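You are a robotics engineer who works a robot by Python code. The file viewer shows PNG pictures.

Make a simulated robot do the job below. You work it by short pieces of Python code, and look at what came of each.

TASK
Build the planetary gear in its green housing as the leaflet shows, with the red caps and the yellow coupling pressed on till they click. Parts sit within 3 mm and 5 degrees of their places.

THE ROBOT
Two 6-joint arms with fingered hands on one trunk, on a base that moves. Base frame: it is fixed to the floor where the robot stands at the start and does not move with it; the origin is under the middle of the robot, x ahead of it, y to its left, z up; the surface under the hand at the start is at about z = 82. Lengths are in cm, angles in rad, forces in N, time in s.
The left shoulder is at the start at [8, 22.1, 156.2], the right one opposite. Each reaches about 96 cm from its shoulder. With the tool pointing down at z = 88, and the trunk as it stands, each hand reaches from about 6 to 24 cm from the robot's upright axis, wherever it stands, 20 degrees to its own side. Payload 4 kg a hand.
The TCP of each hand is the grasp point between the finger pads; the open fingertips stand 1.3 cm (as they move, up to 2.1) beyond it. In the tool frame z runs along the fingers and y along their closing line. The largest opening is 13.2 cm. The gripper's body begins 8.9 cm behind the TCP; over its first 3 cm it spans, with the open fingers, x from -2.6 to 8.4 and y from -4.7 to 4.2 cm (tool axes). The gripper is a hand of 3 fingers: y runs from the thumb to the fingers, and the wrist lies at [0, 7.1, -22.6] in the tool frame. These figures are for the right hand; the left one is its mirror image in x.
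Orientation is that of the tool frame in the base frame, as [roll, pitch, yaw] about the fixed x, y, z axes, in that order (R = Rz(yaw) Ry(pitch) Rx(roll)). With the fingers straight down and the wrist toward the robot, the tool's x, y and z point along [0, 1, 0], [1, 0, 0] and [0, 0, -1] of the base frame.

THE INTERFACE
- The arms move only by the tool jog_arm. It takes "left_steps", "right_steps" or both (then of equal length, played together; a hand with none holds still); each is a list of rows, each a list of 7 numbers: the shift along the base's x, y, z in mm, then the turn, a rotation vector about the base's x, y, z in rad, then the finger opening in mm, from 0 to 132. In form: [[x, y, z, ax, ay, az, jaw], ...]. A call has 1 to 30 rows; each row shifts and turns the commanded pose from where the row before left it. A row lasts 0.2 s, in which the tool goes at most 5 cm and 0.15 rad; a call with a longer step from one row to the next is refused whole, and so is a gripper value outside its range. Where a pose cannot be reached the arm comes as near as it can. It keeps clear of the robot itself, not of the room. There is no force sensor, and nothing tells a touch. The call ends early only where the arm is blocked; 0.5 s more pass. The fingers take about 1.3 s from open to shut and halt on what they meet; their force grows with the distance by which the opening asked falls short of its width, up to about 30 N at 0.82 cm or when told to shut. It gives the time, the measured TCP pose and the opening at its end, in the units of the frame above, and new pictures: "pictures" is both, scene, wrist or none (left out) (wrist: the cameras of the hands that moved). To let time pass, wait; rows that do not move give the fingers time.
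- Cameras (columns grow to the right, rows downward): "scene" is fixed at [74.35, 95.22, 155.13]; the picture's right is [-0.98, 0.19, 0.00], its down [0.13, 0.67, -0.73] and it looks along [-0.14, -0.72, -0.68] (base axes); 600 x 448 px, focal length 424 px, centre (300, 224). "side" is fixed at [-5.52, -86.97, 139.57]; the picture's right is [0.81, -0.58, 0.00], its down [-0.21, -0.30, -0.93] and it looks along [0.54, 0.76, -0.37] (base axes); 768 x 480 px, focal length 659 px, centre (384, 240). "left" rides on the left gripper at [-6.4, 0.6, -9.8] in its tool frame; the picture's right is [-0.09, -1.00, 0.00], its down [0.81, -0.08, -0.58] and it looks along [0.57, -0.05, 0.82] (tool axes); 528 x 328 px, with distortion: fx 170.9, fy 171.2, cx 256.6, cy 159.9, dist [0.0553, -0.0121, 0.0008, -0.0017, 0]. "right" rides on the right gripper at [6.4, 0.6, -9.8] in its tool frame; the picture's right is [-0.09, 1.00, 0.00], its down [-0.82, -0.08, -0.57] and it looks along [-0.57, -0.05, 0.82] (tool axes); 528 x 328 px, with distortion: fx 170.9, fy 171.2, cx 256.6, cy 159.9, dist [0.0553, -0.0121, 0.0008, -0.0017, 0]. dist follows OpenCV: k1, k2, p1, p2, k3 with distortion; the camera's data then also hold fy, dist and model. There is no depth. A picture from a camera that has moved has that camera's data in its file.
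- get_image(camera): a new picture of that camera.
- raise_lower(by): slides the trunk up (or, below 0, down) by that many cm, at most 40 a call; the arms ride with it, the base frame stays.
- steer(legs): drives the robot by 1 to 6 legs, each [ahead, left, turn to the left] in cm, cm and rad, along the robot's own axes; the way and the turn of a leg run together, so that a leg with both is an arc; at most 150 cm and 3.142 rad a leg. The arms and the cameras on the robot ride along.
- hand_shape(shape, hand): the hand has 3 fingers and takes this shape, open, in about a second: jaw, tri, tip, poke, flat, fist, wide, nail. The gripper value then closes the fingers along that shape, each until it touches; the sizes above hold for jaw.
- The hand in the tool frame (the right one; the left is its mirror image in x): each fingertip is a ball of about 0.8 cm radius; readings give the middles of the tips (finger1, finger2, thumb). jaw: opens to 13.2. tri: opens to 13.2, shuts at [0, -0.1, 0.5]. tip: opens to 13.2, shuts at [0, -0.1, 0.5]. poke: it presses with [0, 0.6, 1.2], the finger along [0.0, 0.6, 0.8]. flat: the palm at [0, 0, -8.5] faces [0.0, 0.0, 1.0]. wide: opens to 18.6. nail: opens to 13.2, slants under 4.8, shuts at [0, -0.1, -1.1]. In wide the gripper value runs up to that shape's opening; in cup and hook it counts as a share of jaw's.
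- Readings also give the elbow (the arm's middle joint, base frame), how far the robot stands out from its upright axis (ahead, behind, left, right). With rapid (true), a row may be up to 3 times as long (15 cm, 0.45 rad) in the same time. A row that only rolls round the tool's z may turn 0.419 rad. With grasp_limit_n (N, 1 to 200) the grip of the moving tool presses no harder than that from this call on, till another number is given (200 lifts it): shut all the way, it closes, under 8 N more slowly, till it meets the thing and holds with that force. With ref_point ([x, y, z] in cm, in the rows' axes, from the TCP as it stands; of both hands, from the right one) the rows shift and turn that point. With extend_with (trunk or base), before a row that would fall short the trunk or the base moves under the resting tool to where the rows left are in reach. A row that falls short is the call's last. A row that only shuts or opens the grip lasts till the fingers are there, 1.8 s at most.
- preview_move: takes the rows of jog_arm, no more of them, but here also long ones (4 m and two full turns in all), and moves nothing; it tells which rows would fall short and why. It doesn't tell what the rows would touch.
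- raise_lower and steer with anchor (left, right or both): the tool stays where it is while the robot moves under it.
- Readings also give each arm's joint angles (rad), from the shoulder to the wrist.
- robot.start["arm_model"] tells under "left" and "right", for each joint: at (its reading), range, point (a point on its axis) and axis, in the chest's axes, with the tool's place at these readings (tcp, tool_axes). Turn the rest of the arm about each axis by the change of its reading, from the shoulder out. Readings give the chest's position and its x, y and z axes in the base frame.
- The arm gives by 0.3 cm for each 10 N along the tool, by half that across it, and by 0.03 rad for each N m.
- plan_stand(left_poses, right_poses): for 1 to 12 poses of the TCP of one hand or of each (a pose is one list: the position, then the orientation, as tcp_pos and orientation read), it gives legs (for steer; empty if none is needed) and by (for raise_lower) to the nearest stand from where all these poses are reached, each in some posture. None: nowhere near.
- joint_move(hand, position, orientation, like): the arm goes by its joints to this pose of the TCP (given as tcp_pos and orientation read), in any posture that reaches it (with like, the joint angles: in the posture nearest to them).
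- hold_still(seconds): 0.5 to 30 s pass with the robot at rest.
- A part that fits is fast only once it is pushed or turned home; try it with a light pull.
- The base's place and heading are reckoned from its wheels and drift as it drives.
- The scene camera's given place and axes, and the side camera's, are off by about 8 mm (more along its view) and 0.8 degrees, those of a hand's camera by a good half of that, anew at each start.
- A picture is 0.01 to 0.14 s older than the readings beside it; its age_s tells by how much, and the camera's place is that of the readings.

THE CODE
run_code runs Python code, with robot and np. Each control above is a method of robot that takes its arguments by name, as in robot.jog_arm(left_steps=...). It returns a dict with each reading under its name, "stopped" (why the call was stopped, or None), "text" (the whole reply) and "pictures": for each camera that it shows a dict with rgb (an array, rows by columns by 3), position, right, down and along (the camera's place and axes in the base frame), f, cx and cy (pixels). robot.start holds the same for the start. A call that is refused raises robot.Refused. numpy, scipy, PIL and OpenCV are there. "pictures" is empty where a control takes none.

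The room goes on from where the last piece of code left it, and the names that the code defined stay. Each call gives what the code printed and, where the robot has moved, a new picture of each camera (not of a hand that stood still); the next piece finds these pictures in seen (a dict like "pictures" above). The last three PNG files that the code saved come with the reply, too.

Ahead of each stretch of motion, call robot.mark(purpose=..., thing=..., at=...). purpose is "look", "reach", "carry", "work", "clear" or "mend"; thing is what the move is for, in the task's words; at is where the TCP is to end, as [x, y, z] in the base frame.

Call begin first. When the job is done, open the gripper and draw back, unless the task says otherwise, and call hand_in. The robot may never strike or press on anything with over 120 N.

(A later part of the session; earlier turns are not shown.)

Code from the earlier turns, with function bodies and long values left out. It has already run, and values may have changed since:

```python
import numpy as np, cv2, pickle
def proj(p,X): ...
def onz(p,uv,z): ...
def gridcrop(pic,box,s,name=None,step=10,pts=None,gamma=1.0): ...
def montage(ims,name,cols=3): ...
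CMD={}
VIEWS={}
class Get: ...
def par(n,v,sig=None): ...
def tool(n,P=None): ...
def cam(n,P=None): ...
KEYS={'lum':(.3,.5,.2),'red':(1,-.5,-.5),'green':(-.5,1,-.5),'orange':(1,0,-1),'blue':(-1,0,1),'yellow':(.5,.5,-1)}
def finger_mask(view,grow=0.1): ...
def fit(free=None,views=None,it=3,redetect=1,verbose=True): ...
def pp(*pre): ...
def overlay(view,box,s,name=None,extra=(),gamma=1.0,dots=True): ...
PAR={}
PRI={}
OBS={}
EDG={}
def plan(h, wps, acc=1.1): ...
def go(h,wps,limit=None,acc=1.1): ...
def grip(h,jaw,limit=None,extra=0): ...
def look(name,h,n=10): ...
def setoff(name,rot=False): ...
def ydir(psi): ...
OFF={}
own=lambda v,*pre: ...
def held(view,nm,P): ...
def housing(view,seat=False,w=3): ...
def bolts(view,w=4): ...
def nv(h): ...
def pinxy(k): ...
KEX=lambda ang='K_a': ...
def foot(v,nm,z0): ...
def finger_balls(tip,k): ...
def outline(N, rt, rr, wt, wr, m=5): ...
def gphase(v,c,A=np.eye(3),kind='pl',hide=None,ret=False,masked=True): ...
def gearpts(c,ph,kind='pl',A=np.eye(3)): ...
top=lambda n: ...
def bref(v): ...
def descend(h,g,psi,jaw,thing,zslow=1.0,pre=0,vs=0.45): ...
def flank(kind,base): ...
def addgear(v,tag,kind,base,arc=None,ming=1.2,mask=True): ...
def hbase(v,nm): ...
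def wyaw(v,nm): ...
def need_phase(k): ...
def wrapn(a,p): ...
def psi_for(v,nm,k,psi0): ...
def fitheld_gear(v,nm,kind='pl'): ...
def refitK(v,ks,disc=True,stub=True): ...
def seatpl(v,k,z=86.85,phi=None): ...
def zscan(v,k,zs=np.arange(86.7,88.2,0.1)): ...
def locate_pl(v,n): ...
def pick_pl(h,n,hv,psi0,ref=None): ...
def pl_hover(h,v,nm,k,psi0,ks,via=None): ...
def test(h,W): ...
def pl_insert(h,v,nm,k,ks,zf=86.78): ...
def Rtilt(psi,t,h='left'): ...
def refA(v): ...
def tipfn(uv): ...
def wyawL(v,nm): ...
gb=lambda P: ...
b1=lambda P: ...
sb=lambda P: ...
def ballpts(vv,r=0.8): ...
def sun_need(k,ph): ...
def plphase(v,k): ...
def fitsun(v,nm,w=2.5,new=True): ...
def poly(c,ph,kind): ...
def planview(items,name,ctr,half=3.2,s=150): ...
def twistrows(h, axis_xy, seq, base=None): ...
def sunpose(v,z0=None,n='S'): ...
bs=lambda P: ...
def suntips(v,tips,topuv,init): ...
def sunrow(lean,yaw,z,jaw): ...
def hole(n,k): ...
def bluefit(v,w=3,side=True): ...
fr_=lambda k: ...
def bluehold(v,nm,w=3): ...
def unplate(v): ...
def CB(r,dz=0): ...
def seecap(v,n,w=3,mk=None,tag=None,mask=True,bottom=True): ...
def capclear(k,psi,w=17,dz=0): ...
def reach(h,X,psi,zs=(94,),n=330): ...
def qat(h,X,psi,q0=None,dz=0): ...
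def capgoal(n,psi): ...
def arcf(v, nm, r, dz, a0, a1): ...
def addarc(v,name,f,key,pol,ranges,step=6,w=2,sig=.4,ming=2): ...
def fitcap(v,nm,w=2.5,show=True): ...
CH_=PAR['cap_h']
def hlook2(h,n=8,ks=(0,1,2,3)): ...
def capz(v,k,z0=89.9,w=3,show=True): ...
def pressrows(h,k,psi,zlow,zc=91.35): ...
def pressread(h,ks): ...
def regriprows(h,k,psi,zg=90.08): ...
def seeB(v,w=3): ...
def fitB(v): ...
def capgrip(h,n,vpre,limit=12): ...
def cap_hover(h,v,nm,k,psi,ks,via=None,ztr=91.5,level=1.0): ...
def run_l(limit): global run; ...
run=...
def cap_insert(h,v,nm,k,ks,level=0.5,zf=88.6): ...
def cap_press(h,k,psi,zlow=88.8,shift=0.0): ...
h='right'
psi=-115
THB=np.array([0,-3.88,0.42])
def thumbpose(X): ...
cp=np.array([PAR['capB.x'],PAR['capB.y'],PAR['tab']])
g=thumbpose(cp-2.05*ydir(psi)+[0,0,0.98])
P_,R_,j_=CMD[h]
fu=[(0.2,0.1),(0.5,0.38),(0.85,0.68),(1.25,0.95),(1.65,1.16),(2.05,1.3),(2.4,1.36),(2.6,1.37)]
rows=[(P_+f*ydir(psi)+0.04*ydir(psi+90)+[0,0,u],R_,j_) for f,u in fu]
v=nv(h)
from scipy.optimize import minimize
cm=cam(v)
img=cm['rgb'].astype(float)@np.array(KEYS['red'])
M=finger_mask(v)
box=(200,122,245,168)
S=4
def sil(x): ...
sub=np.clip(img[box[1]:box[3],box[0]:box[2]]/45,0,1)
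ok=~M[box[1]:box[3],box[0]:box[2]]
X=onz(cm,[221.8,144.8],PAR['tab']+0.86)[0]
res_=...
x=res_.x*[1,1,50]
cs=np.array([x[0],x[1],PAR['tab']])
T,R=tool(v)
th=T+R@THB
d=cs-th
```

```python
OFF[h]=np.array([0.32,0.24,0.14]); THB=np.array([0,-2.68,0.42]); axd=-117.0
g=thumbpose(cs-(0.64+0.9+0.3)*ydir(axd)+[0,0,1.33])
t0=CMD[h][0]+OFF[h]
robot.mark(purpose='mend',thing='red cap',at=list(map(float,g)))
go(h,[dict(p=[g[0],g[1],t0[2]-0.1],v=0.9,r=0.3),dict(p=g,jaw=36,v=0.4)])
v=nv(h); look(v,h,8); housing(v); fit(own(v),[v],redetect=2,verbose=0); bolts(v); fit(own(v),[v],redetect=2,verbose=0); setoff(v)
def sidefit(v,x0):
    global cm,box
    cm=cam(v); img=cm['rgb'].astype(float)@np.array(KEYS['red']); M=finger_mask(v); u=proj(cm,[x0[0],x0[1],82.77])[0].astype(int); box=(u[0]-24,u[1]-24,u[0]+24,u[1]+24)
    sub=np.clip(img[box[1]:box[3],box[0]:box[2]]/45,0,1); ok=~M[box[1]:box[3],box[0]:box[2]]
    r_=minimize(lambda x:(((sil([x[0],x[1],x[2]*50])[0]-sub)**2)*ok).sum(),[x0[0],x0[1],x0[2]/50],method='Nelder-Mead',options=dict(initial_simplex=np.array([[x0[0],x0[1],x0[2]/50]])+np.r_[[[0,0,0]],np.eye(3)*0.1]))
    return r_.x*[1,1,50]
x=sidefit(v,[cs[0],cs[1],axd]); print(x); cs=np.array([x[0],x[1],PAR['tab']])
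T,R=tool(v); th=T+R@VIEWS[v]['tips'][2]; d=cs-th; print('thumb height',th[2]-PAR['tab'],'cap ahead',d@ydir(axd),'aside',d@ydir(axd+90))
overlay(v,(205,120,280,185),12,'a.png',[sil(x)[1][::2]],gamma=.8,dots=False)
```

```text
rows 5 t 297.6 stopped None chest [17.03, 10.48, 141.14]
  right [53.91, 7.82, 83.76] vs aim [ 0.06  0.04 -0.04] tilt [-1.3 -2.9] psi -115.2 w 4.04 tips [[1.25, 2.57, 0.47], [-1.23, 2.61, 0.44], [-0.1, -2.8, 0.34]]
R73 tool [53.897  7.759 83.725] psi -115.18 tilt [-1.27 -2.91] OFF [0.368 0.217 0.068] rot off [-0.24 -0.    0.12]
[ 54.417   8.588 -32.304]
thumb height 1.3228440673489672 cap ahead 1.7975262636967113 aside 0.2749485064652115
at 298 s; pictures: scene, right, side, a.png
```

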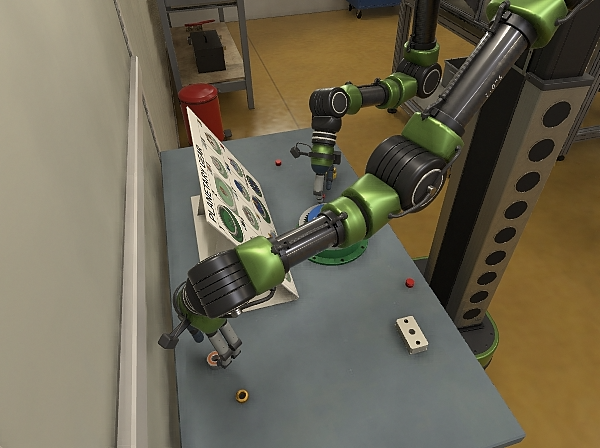

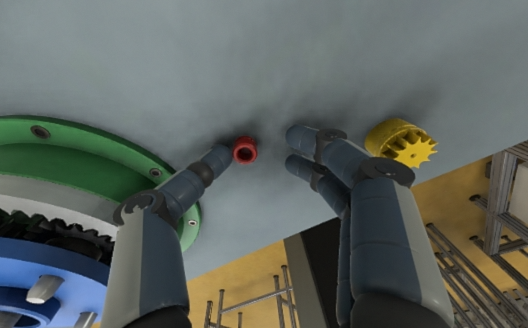

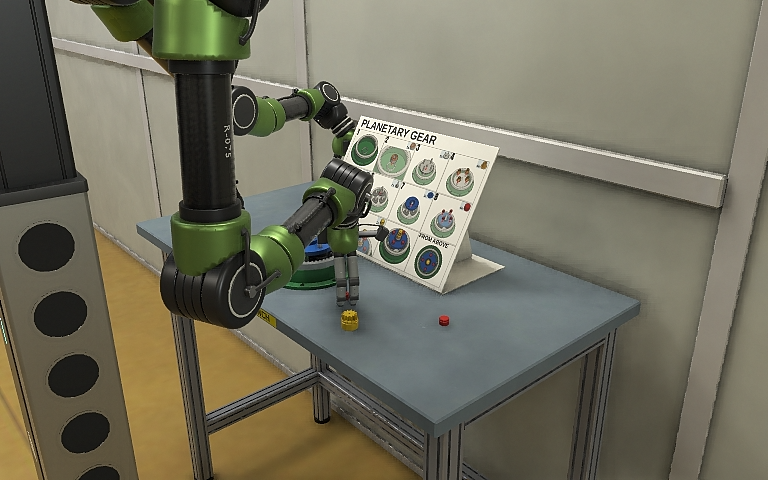

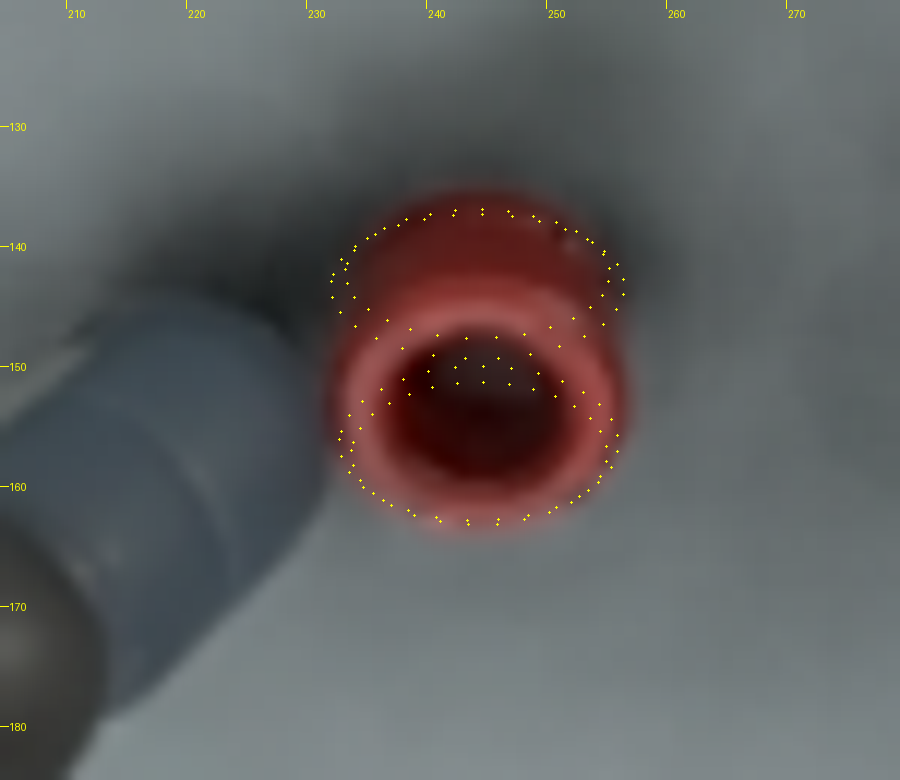

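```python
for q in [q for q in OBS if q[1].startswith('capB')]: OBS.pop(q); EDG.pop(q,None)
X=onz(cam(v),[244.3,153],83.19)[0]; par('capB.x',X[0]); par('capB.y',X[1]); seecap(v,'capB',3); fit(own('capB'),[v],redetect=3,verbose=0); pp('capB')
cp=np.array([PAR['capB.x'],PAR['capB.y'],PAR['tab']]); T,R=tool(v); THB=np.array([0,-2.75,0.40]); th=T+R@THB; d=cp-th; ah,asd=d@ydir(psi),d@ydir(psi+90); print('thumb height',th[2]-PAR['tab'],'ahead',ah,'aside',asd)
P_,R_,j_=CMD[h]; B0=P_+(ah-1.95)*ydir(psi)+asd*ydir(psi+90)+[0,0,1.0-(th[2]-PAR['tab'])-0.03]
rows=[(B0+[0,0,0.12],R_,j_),(B0,R_,j_),(B0,R_,j_)]
fu=[(0.25,0.08),(0.56,0.36),(0.92,0.66),(1.32,0.94),(1.72,1.16),(2.1,1.31),(2.42,1.42),(2.55,1.7),(2.5,2.0)]
rows+=[(B0+f*ydir(psi)+[0,0,u],R_,j_) for f,u in fu]
robot.mark(purpose='mend',thing='red cap',at=list(map(float,rows[-1][0]+OFF[h])))
run({h:rows})
v=nv(h); look(v,h,6); housing(v); fit(own(v),[v],redetect=2,verbose=0); bolts(v); fit(own(v),[v],redetect=2,verbose=0); setoff(v); gridcrop(VIEWS[v],(180,90,320,200),8,'a.png',gamma=.8)
```

```text
capB.x=54.327(0.010)  capB.y=8.645(0.010)  capB.z=82.894(0.147)
thumb height 1.2658547023241908 ahead 1.7387876046960158 aside 0.006575843800669554
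rows 12 t 300.5 stopped None chest [17.02, 10.48, 141.14]
  right [52.79, 5.52, 85.4] vs aim [-0.15 -0.16 -0.03] tilt [-1.31 -2.9 ] psi -115.3 w 3.6 tips [[1.26, 2.6, 0.5], [-1.23, 2.61, 0.44], [0.04, -2.74, 0.34]]
R74 tool [52.862  5.555 85.371] psi -115.26 tilt [-1.31 -2.91] OFF [0.294 0.09  0.01 ] rot off [-0.25  0.03  0.04]
at 301 s; pictures: scene, right, side, a.png
```

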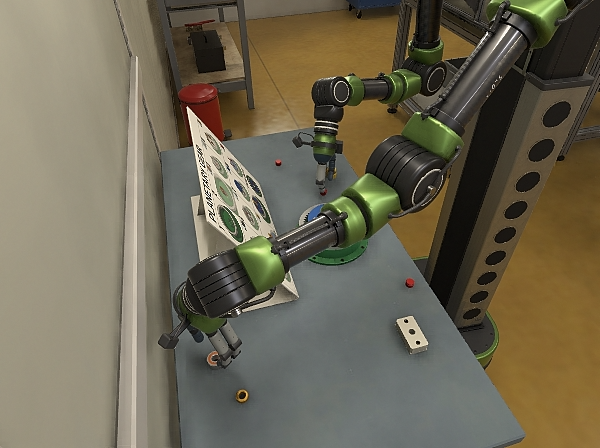

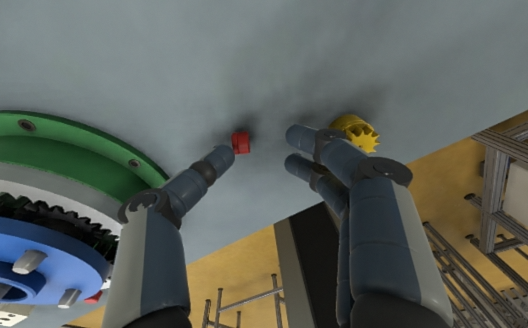

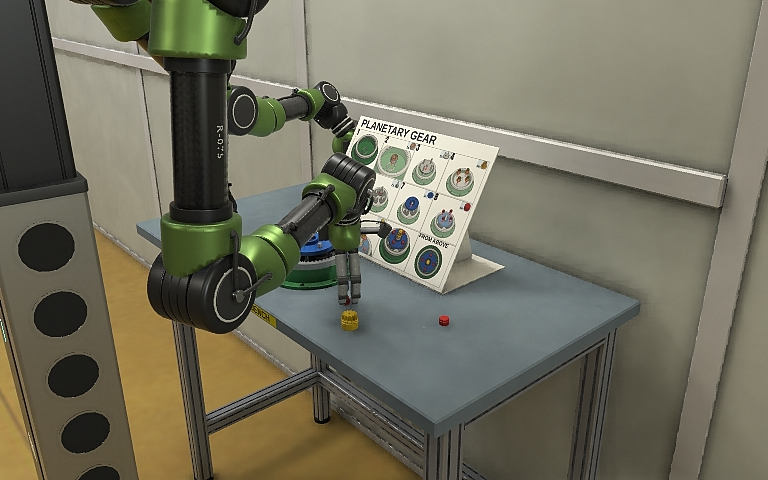

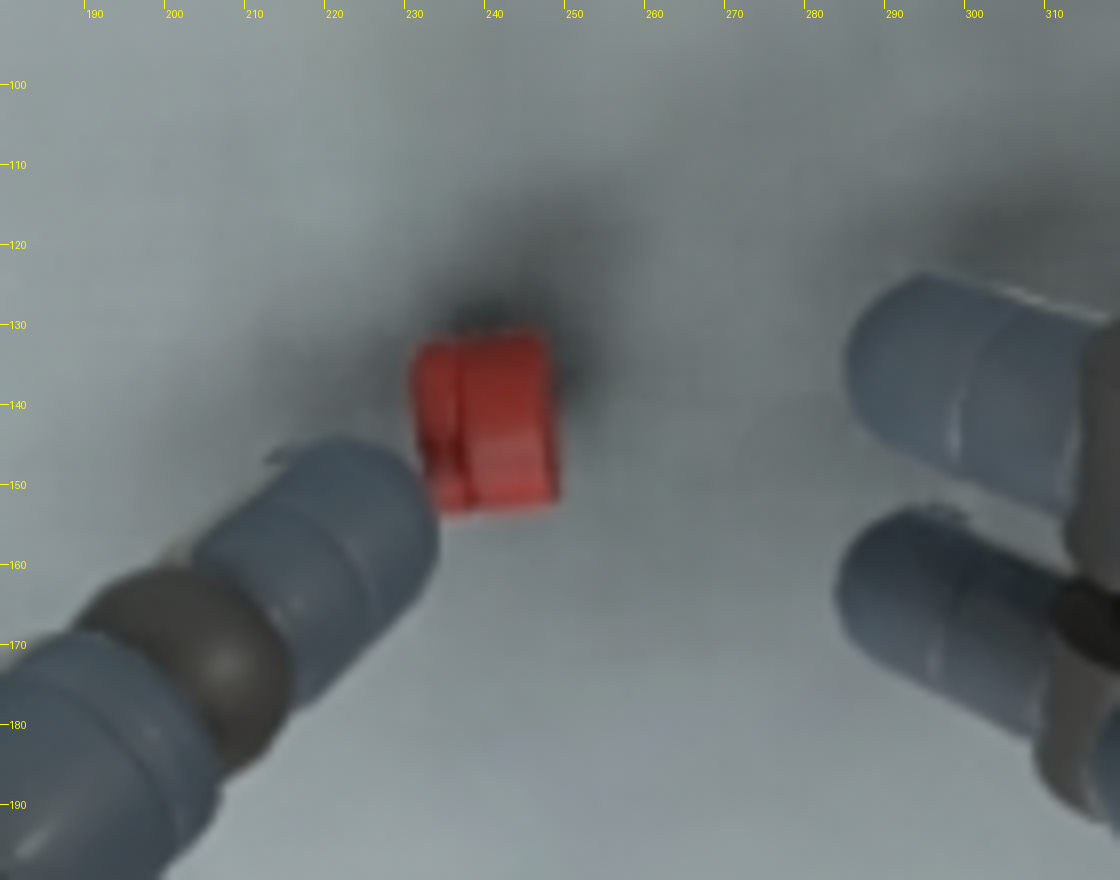

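```python
X=onz(cam(v),[240,142],82.77)[0]; x=sidefit(v,[X[0],X[1],-113]); print(x); cs=np.array([x[0],x[1],PAR['tab']]); axd=x[2] if abs(x[2]+114)<8 else -113.
a=overlay(v,(215,118,270,172),10,None,[sil(x)[1][::2]],gamma=.8,dots=False)
T,R=tool(v); th=T+R@THB; d=cs-th; print('thumb height',th[2]-PAR['tab'],'cap ahead',d@ydir(axd),'aside',d@ydir(axd+90))
OFF[h]=(OFF[h]+np.array([0.35,0.22,0.08]))/2
g=thumbpose(cs-(0.64+0.9+0.45)*ydir(axd)+[0,0,1.3]); t0=CMD[h][0]+OFF[h]
robot.mark(purpose='mend',thing='red cap',at=list(map(float,g)))
go(h,[dict(p=[g[0],g[1],t0[2]-0.1],v=0.5,r=0.2),dict(p=g,v=0.45)])
v=nv(h); look(v,h,8); housing(v); fit(own(v),[v],redetect=2,verbose=0); bolts(v); fit(own(v),[v],redetect=2,verbose=0); setoff(v)
x=sidefit(v,[cs[0],cs[1],axd]); print(x); cs=np.array([x[0],x[1],PAR['tab']])
T,R=tool(v); th=T+R@THB; d=cs-th; print('thumb height',th[2]-PAR['tab'],'cap ahead',d@ydir(axd),'aside',d@ydir(axd+90))
montage([a,overlay(v,(210,122,275,176),10,None,[sil(x)[1][::2]],gamma=.8,dots=False)],'a.png',2)
```

```text
[  53.275    6.822 -115.075]
thumb height 2.910939420571367 cap ahead 1.4004846466868 aside -0.17189284026756624
rows 5 t 302.0 stopped None chest [17.01, 10.47, 141.15]
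  right [52.99, 6.17, 83.82] vs aim [0.02 0.02 0.07] tilt [-1.41 -2.98] psi -115.3 w 3.6 tips [[1.26, 2.6, 0.5], [-1.23, 2.61, 0.44], [0.04, -2.74, 0.34]]
R75 tool [52.984  6.232 83.772] psi -115.28 tilt [-1.3  -3.02] OFF [0.34  0.232 0.066] rot off [-0.36  0.02  0.03]
[  53.282    6.876 -116.568]
thumb height 1.3070644127041788 cap ahead 2.012791734002706 aside -0.01424257760718477
at 302 s; pictures: scene, right, side, a.png
```

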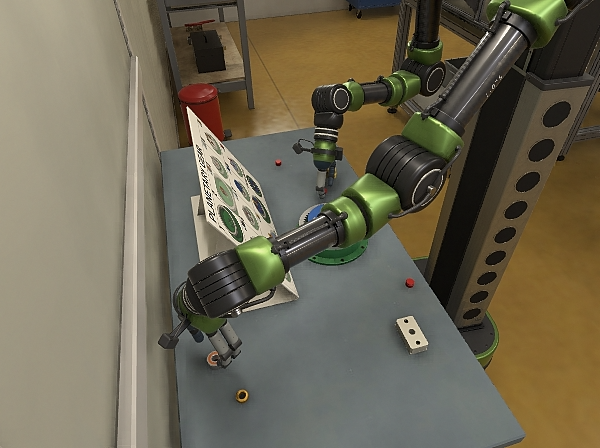

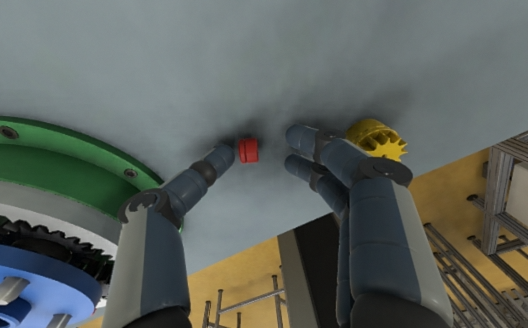

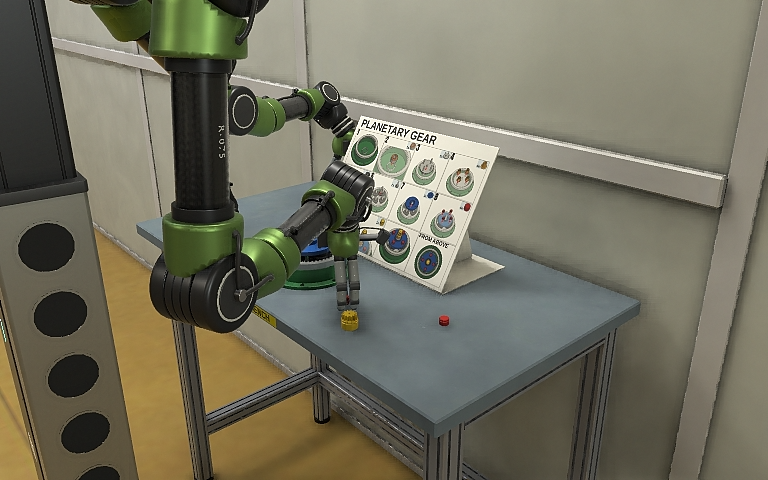

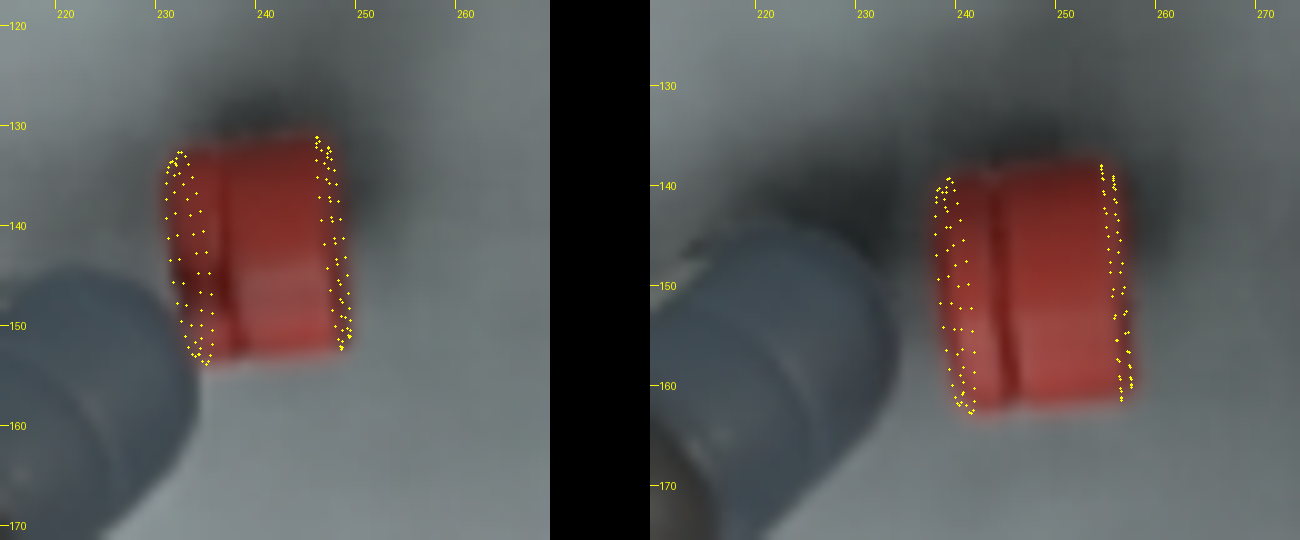

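```python
P_,R_,j_=CMD[h]
fu=[(0.35,0.05),(0.7,0.27),(1.05,0.52),(1.42,0.74),(1.78,0.9),(2.05,1.02),(2.15,1.35)]
rows=[(P_+f*ydir(-115.8)+[0,0,u],R_,j_) for f,u in fu]
robot.mark(purpose='mend',thing='red cap',at=list(map(float,rows[-1][0]+OFF[h])))
run({h:rows})
v=nv(h); look(v,h,8); housing(v); fit(own(v),[v],redetect=2,verbose=0); bolts(v); fit(own(v),[v],redetect=2,verbose=0); setoff(v); gridcrop(VIEWS[v],(180,90,320,200),8,'a.png',gamma=.8)
```

```text
rows 7 t 303.9 stopped None chest [17.01, 10.47, 141.15]
  right [52.09, 4.26, 85.2] vs aim [ 0.04 -0.04  0.08] tilt [-1.3 -2.9] psi -115.2 w 3.6 tips [[1.26, 2.6, 0.5], [-1.23, 2.61, 0.44], [0.04, -2.74, 0.34]]
R76 tool [52.074  4.272 85.137] psi -115.20 tilt [-1.29 -2.88] OFF [0.365 0.209 0.081] rot off [-0.21  0.01  0.1 ]
at 304 s; pictures: scene, right, side, a.png
```

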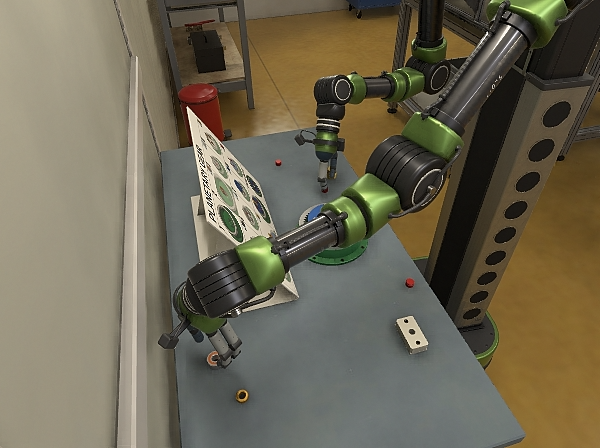

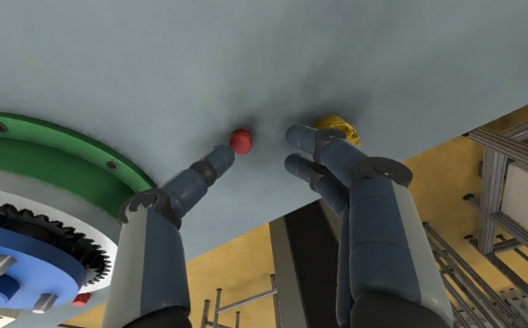

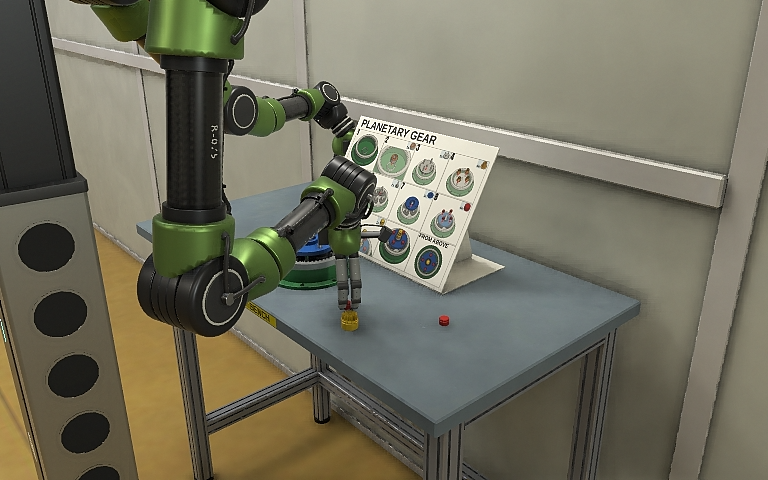

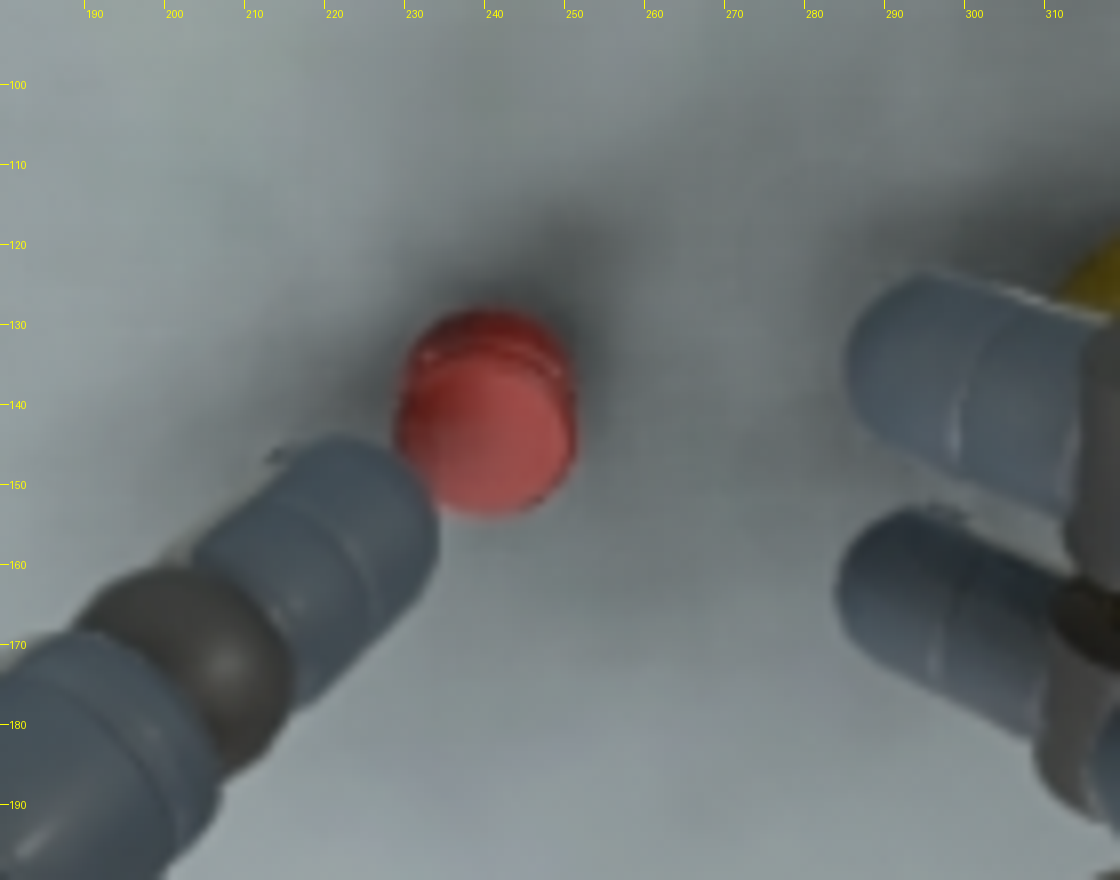

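```python
for q in [q for q in OBS if q[1].startswith('capB')]: OBS.pop(q); EDG.pop(q,None)
X=onz(cam(v),[240.3,143.5],83.19)[0]; par('capB.x',X[0]); par('capB.y',X[1]); seecap(v,'capB',3); fit(own('capB'),[v],redetect=3,verbose=0); pp('capB')
def cappick(h,n,psi,tilt=-3,z=83.43,first=None):
    Rg=Rtilt(psi,tilt,h); g=np.array([PAR[n+'.x'],PAR[n+'.y'],z])-0.33*ydir(psi); t0=CMD[h][0]+OFF[h]
    robot.mark(purpose='reach',thing='red cap',at=list(map(float,g)))
    go(h,[dict(p=[g[0],g[1],first or min(t0[2],g[2]+2.3)],R=Rg,v=1.0,r=0.3),dict(p=g+[0,0,0.8],jaw=27,v=0.7),dict(p=g,v=0.45)])
    v=nv(h); look(v,h,8); seecap(v,n,3); fit(own(v),[v],redetect=3,verbose=0); setoff(v); e=tool(v)[0]-g; print('miss',e)
    assert np.abs(e).max()<0.25
    return v
v=cappick(h,'capB',-115)
v,nm=capgrip(h,'capB',v,12)
```

```text
capB.x=52.657(0.010)  capB.y=5.442(0.011)  capB.z=82.894(0.147)
rows 5 t 305.3 stopped None chest [17.01, 10.48, 141.15]
  right [52.76, 5.82, 83.69] vs aim [-0.04  0.08  0.26] tilt [-1.3 -2.9] psi -115.2 w 2.67 tips [[1.18, 2.09, 0.47], [-1.24, 2.22, 0.54], [0.01, -2.18, 0.41]]
R77 tool [52.852  5.707 83.612] psi -115.22 tilt [-1.29 -2.92] OFF [0.421 0.174 0.263] rot off [-0.26  0.01  0.08]
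miss [ 0.055 -0.034  0.182]
rows 2 t 306.9 stopped None chest [17.01, 10.48, 141.14]
  right [52.79, 5.53, 83.48] vs aim [-0.06 -0.18 -0.13] tilt [-1.3 -2.9] psi -115.2 w 0.95 tips [[1.14, 1.09, 0.54], [-1.18, 1.17, 0.51], [0.01, -1.21, 0.29]]
hR78.x=-0.210(0.016)  hR78.y=0.320(0.014)  hR78.z=0.435(0.019)  hR78.a=0.153(0.027)  hR78.b=0.028(0.014)
n [14, 8, 12] foot [52.603  5.583 81.918] tilt [-3.9 -4.4]
at 307 s; pictures: scene, right, side, b.png
```

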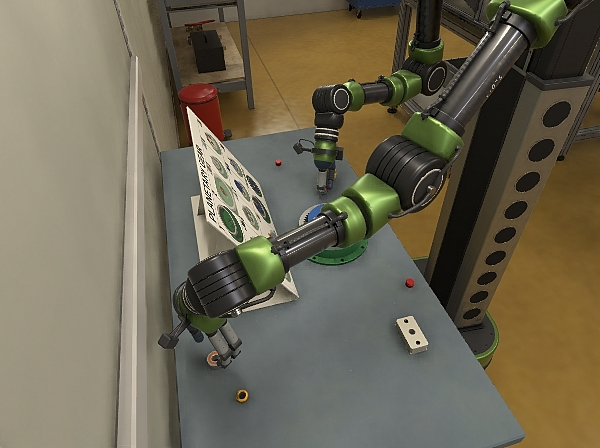

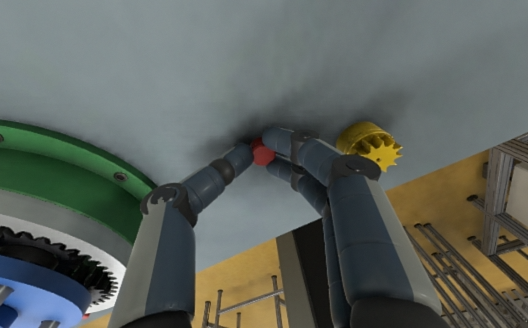

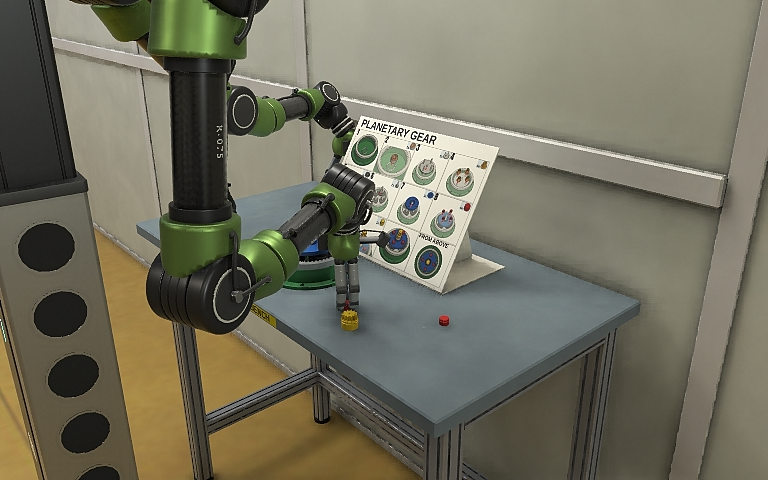

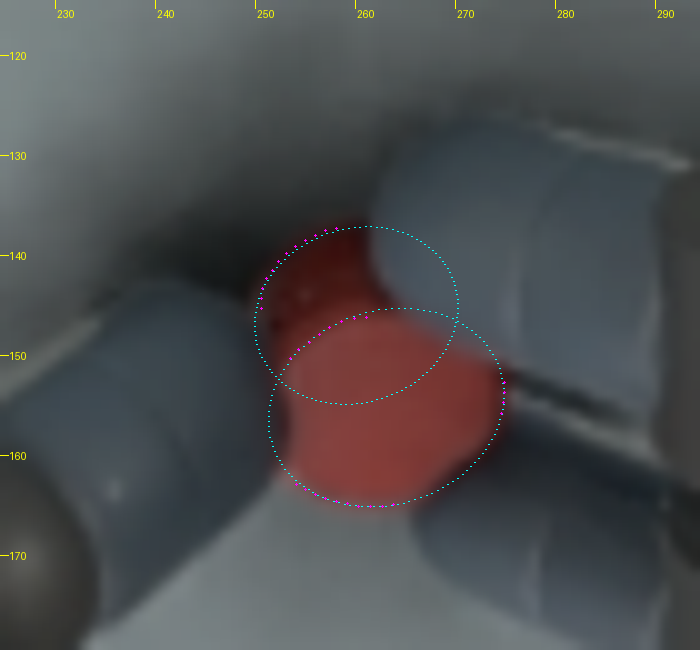

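```python
def xprior(v,nm):
    t=VIEWS[v]['tips']; a,b=(t[0],t[1]) if t[0][0]>0 else (t[1],t[0]); y=PAR[nm+'.y']-0.02
    x=-((b[1]-y)**2-(a[1]-y)**2)/4.8; PRI[nm+'.x']=(x,0.045); return x
print(xprior(v,nm)); PRI[nm+'.z']=(0.22,0.07); fitcap(v,nm)
OFF[h]=np.array([0.37,0.21,0.08])
for i in range(3): PAR['%s.t%d'%(v,i)]=(VIEWS[v]['cmd'][0]+OFF[h]-VIEWS[v]['T0'][0])[i]
v,nm=cap_hover(h,v,nm,3,-124,[0,2],level=0.8)
```

```text
-0.02767465667792219
hR78.x=-0.083(0.028)  hR78.y=0.326(0.014)  hR78.z=0.238(0.044)  hR78.a=0.132(0.027)  hR78.b=0.037(0.015)
n [14, 8, 12] foot [52.719  5.504 82.114] tilt [-3.9 -3.1]
rows 13 t 310.0 stopped None chest [17.06, 10.52, 141.15]
  right [56.13, 20.2, 91.48] vs aim [-0.09  0.07  0.02] tilt [-5.36 -4.14] psi -124.0 w 0.88 tips [[1.24, 0.96, 0.55], [-1.2, 1.09, 0.48], [0.03, -1.32, 0.42]]
R79 tool [56.169 20.187 91.473] psi -123.85 tilt [-5.28 -4.25] OFF [0.323 0.269 0.089] rot off [0.14 0.19 0.09]
hR79.x=-0.071(0.020)  hR79.y=0.285(0.013)  hR79.z=0.247(0.028)  hR79.a=0.104(0.023)  hR79.b=0.077(0.016)
n [14, 8, 12] foot [55.968 19.934 89.981] tilt [-1.7  1.8]
K [0.017 0.01  2.096] 5.32 [(0, 16), (2, 16)]
R79 tool [56.172 20.186 91.478] psi -123.84 tilt [-5.3  -4.25] OFF [0.326 0.268 0.094] rot off [0.13 0.22 0.1 ]
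foot - pin [0.023 0.013 0.551]
at 310 s; pictures: scene, right, side, a.png
```

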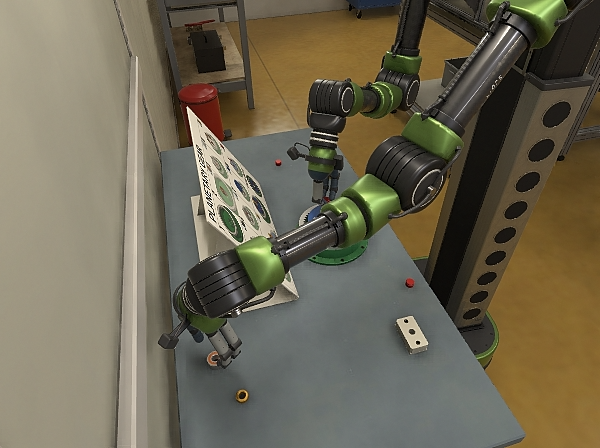

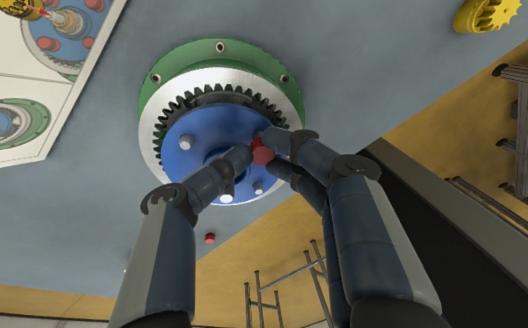

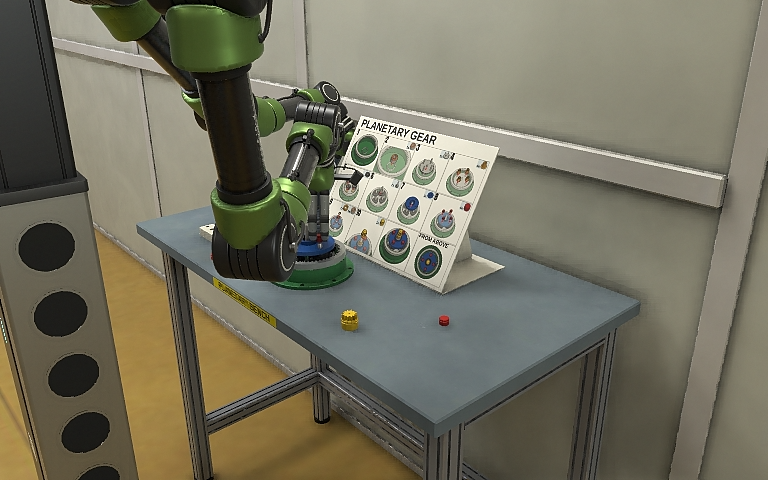

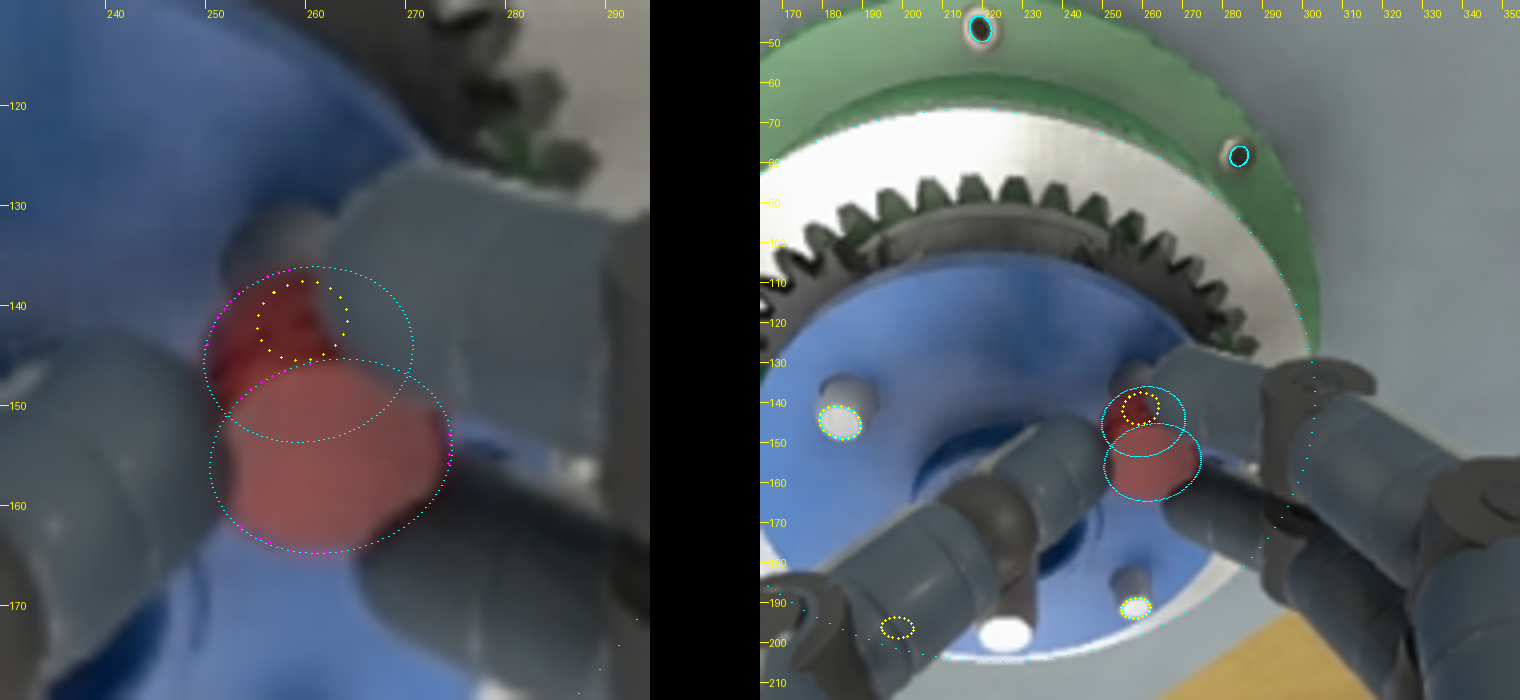

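```python
import inspect
print(CMD, OFF)
montage([overlay(v,(230,110,295,180),10,None,KEX()[:8:2],gamma=.8),overlay(v,(165,40,355,215),4,None,KEX()[:8:2],gamma=.8,dots=False)],'a.png',2)
c,A=held(v,nm,Get(PAR)); print(c,A.round(3), foot(v,nm,CH_)-pinxy(3), pinxy(3), CH_)
help(go); help(grip); help(run); help(plan)
```

```text
{'right': [array([55.846, 19.918, 91.384]), array([[ 0.827, -0.555, -0.089],
       [-0.561, -0.824, -0.076],
       [-0.031,  0.113, -0.993]]), np.float64(0.0)], 'left': [array([84.3 , 51.9 , 87.42]), array([[-0.743, -0.669, -0.   ],
       [-0.669,  0.743, -0.   ],
       [-0.   , -0.   , -1.   ]]), np.float64(52.0)]} {'right': array([0.326, 0.268, 0.094]), 'left': array([0.32, 0.15, 0.08])}
[55.933 19.972 91.268] [[ 0.83   0.557 -0.029]
 [-0.556  0.831  0.031]
 [ 0.042 -0.01   0.999]] [0.023 0.013 0.551] [55.948 19.919 89.435] 1.2832279057784435
Help on function go:

go(h, wps, limit=None, acc=1.1)

Help on function grip:

grip(h, jaw, limit=None, extra=0)

Help on function run:

run(paths, limit=None, preview=True)

Help on function plan:

plan(h, wps, acc=1.1)
at 310 s; pictures: a.png
```

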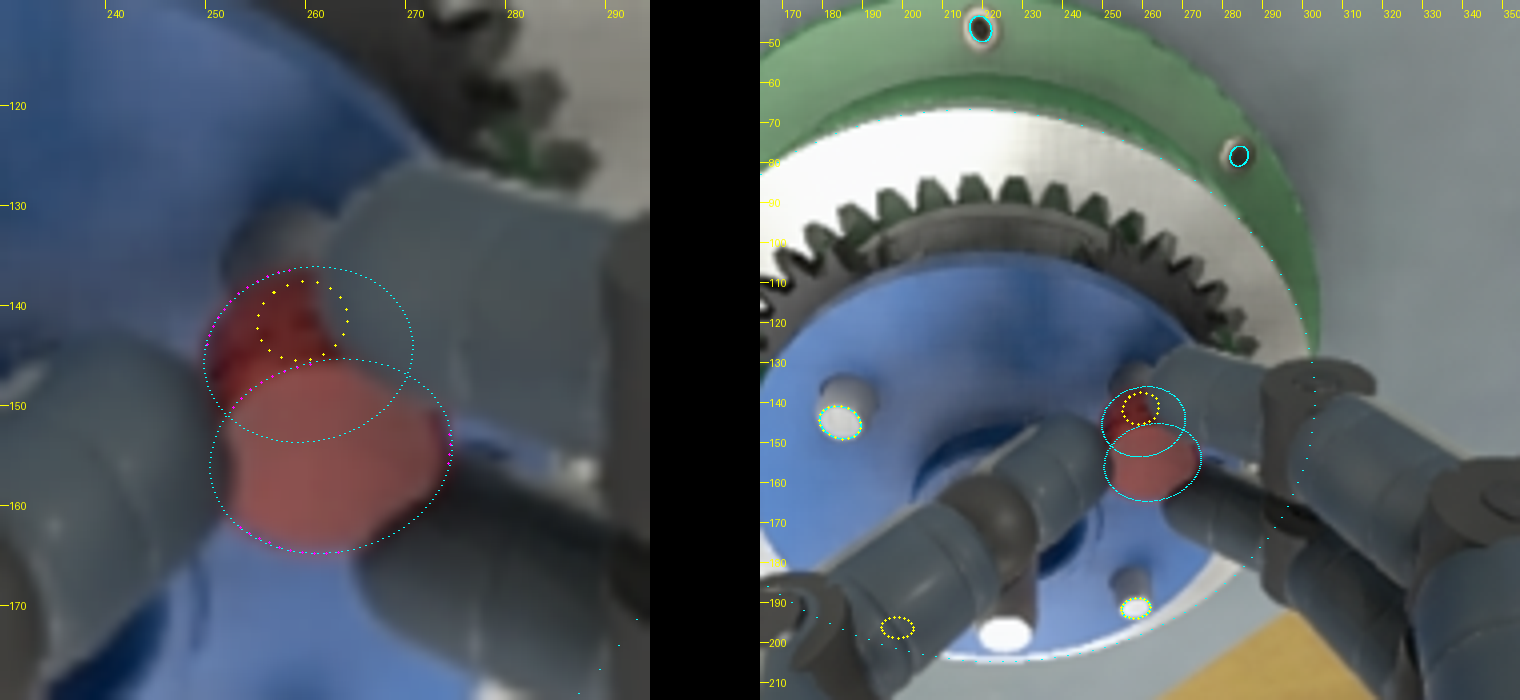

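```python
P=pinxy(3)
robot.mark(purpose='carry',thing='red cap',at=[float(P[0])+0.2,float(P[1])+0.25,90.1])
v,nm=cap_insert(h,v,nm,3,[0,2],level=0.3)
c,A=held(v,nm,Get(PAR)); print(c,A[:,2].round(3)); print(tool(v)[0])
```

```text
rows 5 t 311.2 stopped None chest [17.05, 10.52, 141.15]
  right [56.1, 20.03, 90.11] vs aim [-0.07 -0.12  0.02] tilt [-5.62 -4.03] psi -123.9 w 0.87 tips [[1.24, 0.96, 0.55], [-1.2, 1.09, 0.48], [0.03, -1.32, 0.42]]
R80 tool [56.187 20.161 90.181] psi -123.75 tilt [-5.6  -3.95] OFF [0.34  0.281 0.182] rot off [-0.09  0.01  0.14]
give [0.014 0.013 0.088]
hR80.x=-0.078(0.030)  hR80.y=0.293(0.013)  hR80.z=0.224(0.049)  hR80.a=0.106(0.024)  hR80.b=0.099(0.016)
n [14, 8, 12] foot [55.994 19.9   88.713] tilt [-2.5  2.1]
K [0.014 0.002 2.096] 5.20 [(0, 16), (2, 14)]
R80 tool [56.188 20.16  90.19 ] psi -123.75 tilt [-5.61 -3.96] OFF [0.341 0.28  0.191] rot off [-0.1   0.03  0.14]
foot - pin [ 0.059 -0.011 -0.712]
[55.94  19.946 90.004] [-0.044  0.036  0.998]
[56.188 20.16  90.19 ]
at 311 s; pictures: scene, right, side, a.png
```

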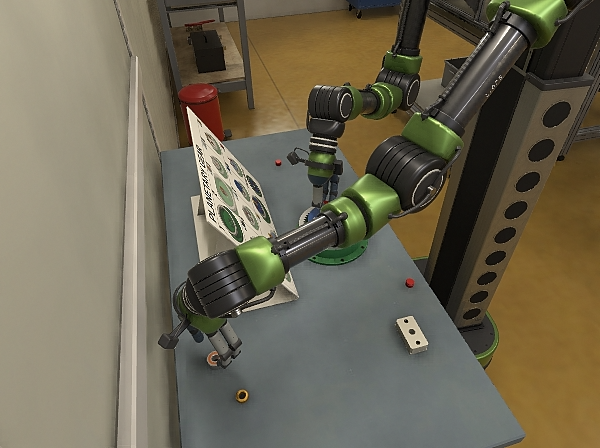

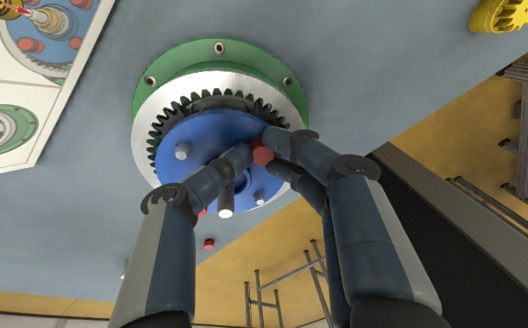

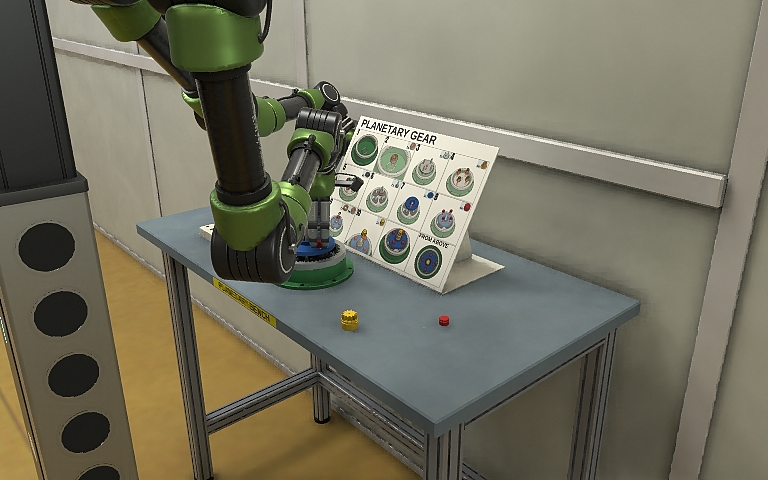

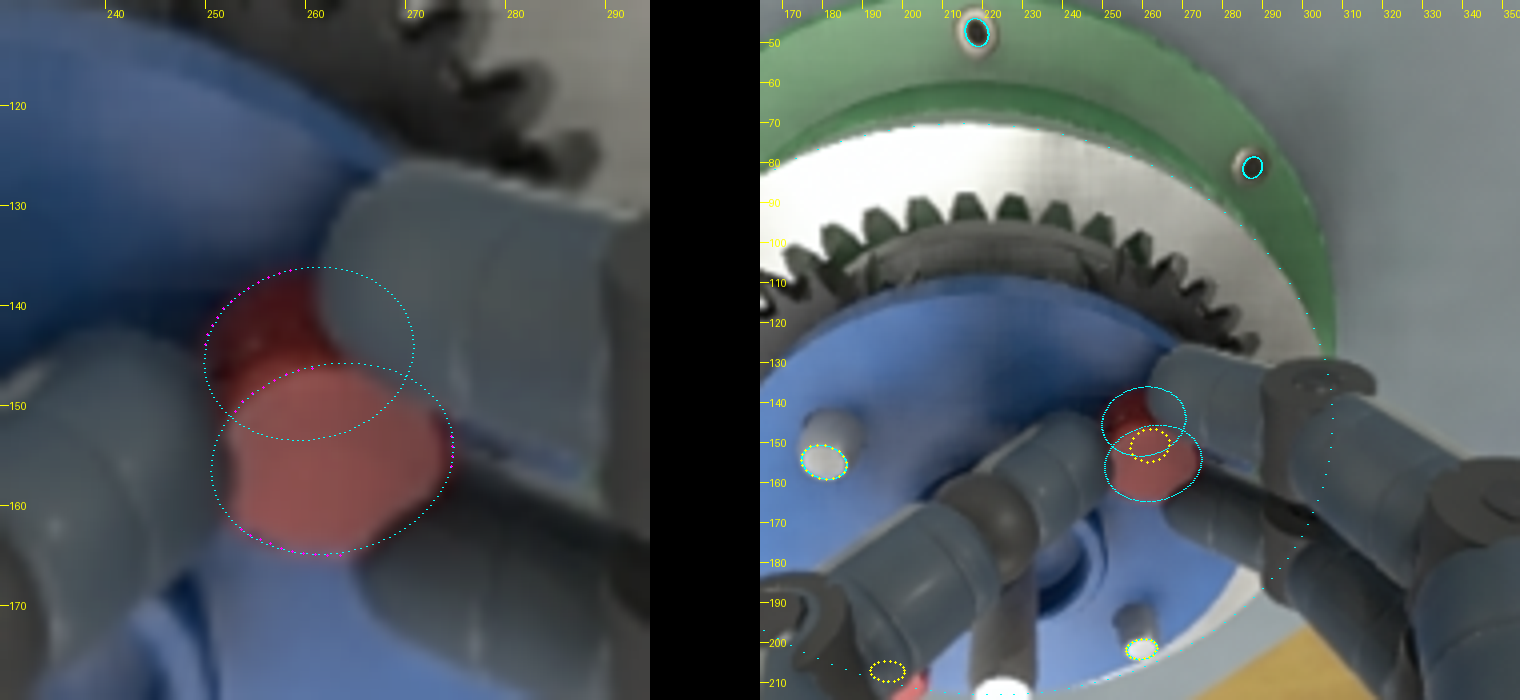

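```python
robot.mark(purpose='clear',thing='red cap',at=[56.2,20.15,90.2])
r=grip(h,19.5)
o=OFF[h].copy(); v=hlook2(h,8); print('give',OFF[h]-o); OFF[h]=o
capz(v,3)
montage([overlay(v,(225,110,300,185),9,None,gamma=.8),overlay(v,(165,40,355,215),4,None,KEX()[:8:2],gamma=.8,dots=False)],'a.png',2)
```

```text
rows 1 t 312.7 stopped None chest [17.03, 10.46, 141.15]
  right [56.04, 20.02, 90.11] vs aim [-0.13 -0.13  0.02] tilt [-5.66 -3.87] psi -123.9 w 1.93 tips [[1.18, 1.55, 0.53], [-1.21, 1.7, 0.5], [-0.01, -1.7, 0.2]]
R81 tool [56.162 20.059 90.094] psi -123.79 tilt [-5.63 -3.91] OFF [0.315 0.179 0.096] rot off [-0.05  0.05  0.1 ]
give [-0.011 -0.089  0.001]
C3 off [0.03 0.05] top 89.96 (0.03) foot 88.68 [14, 10, 10]
at 313 s; pictures: scene, right, side, a.png
```

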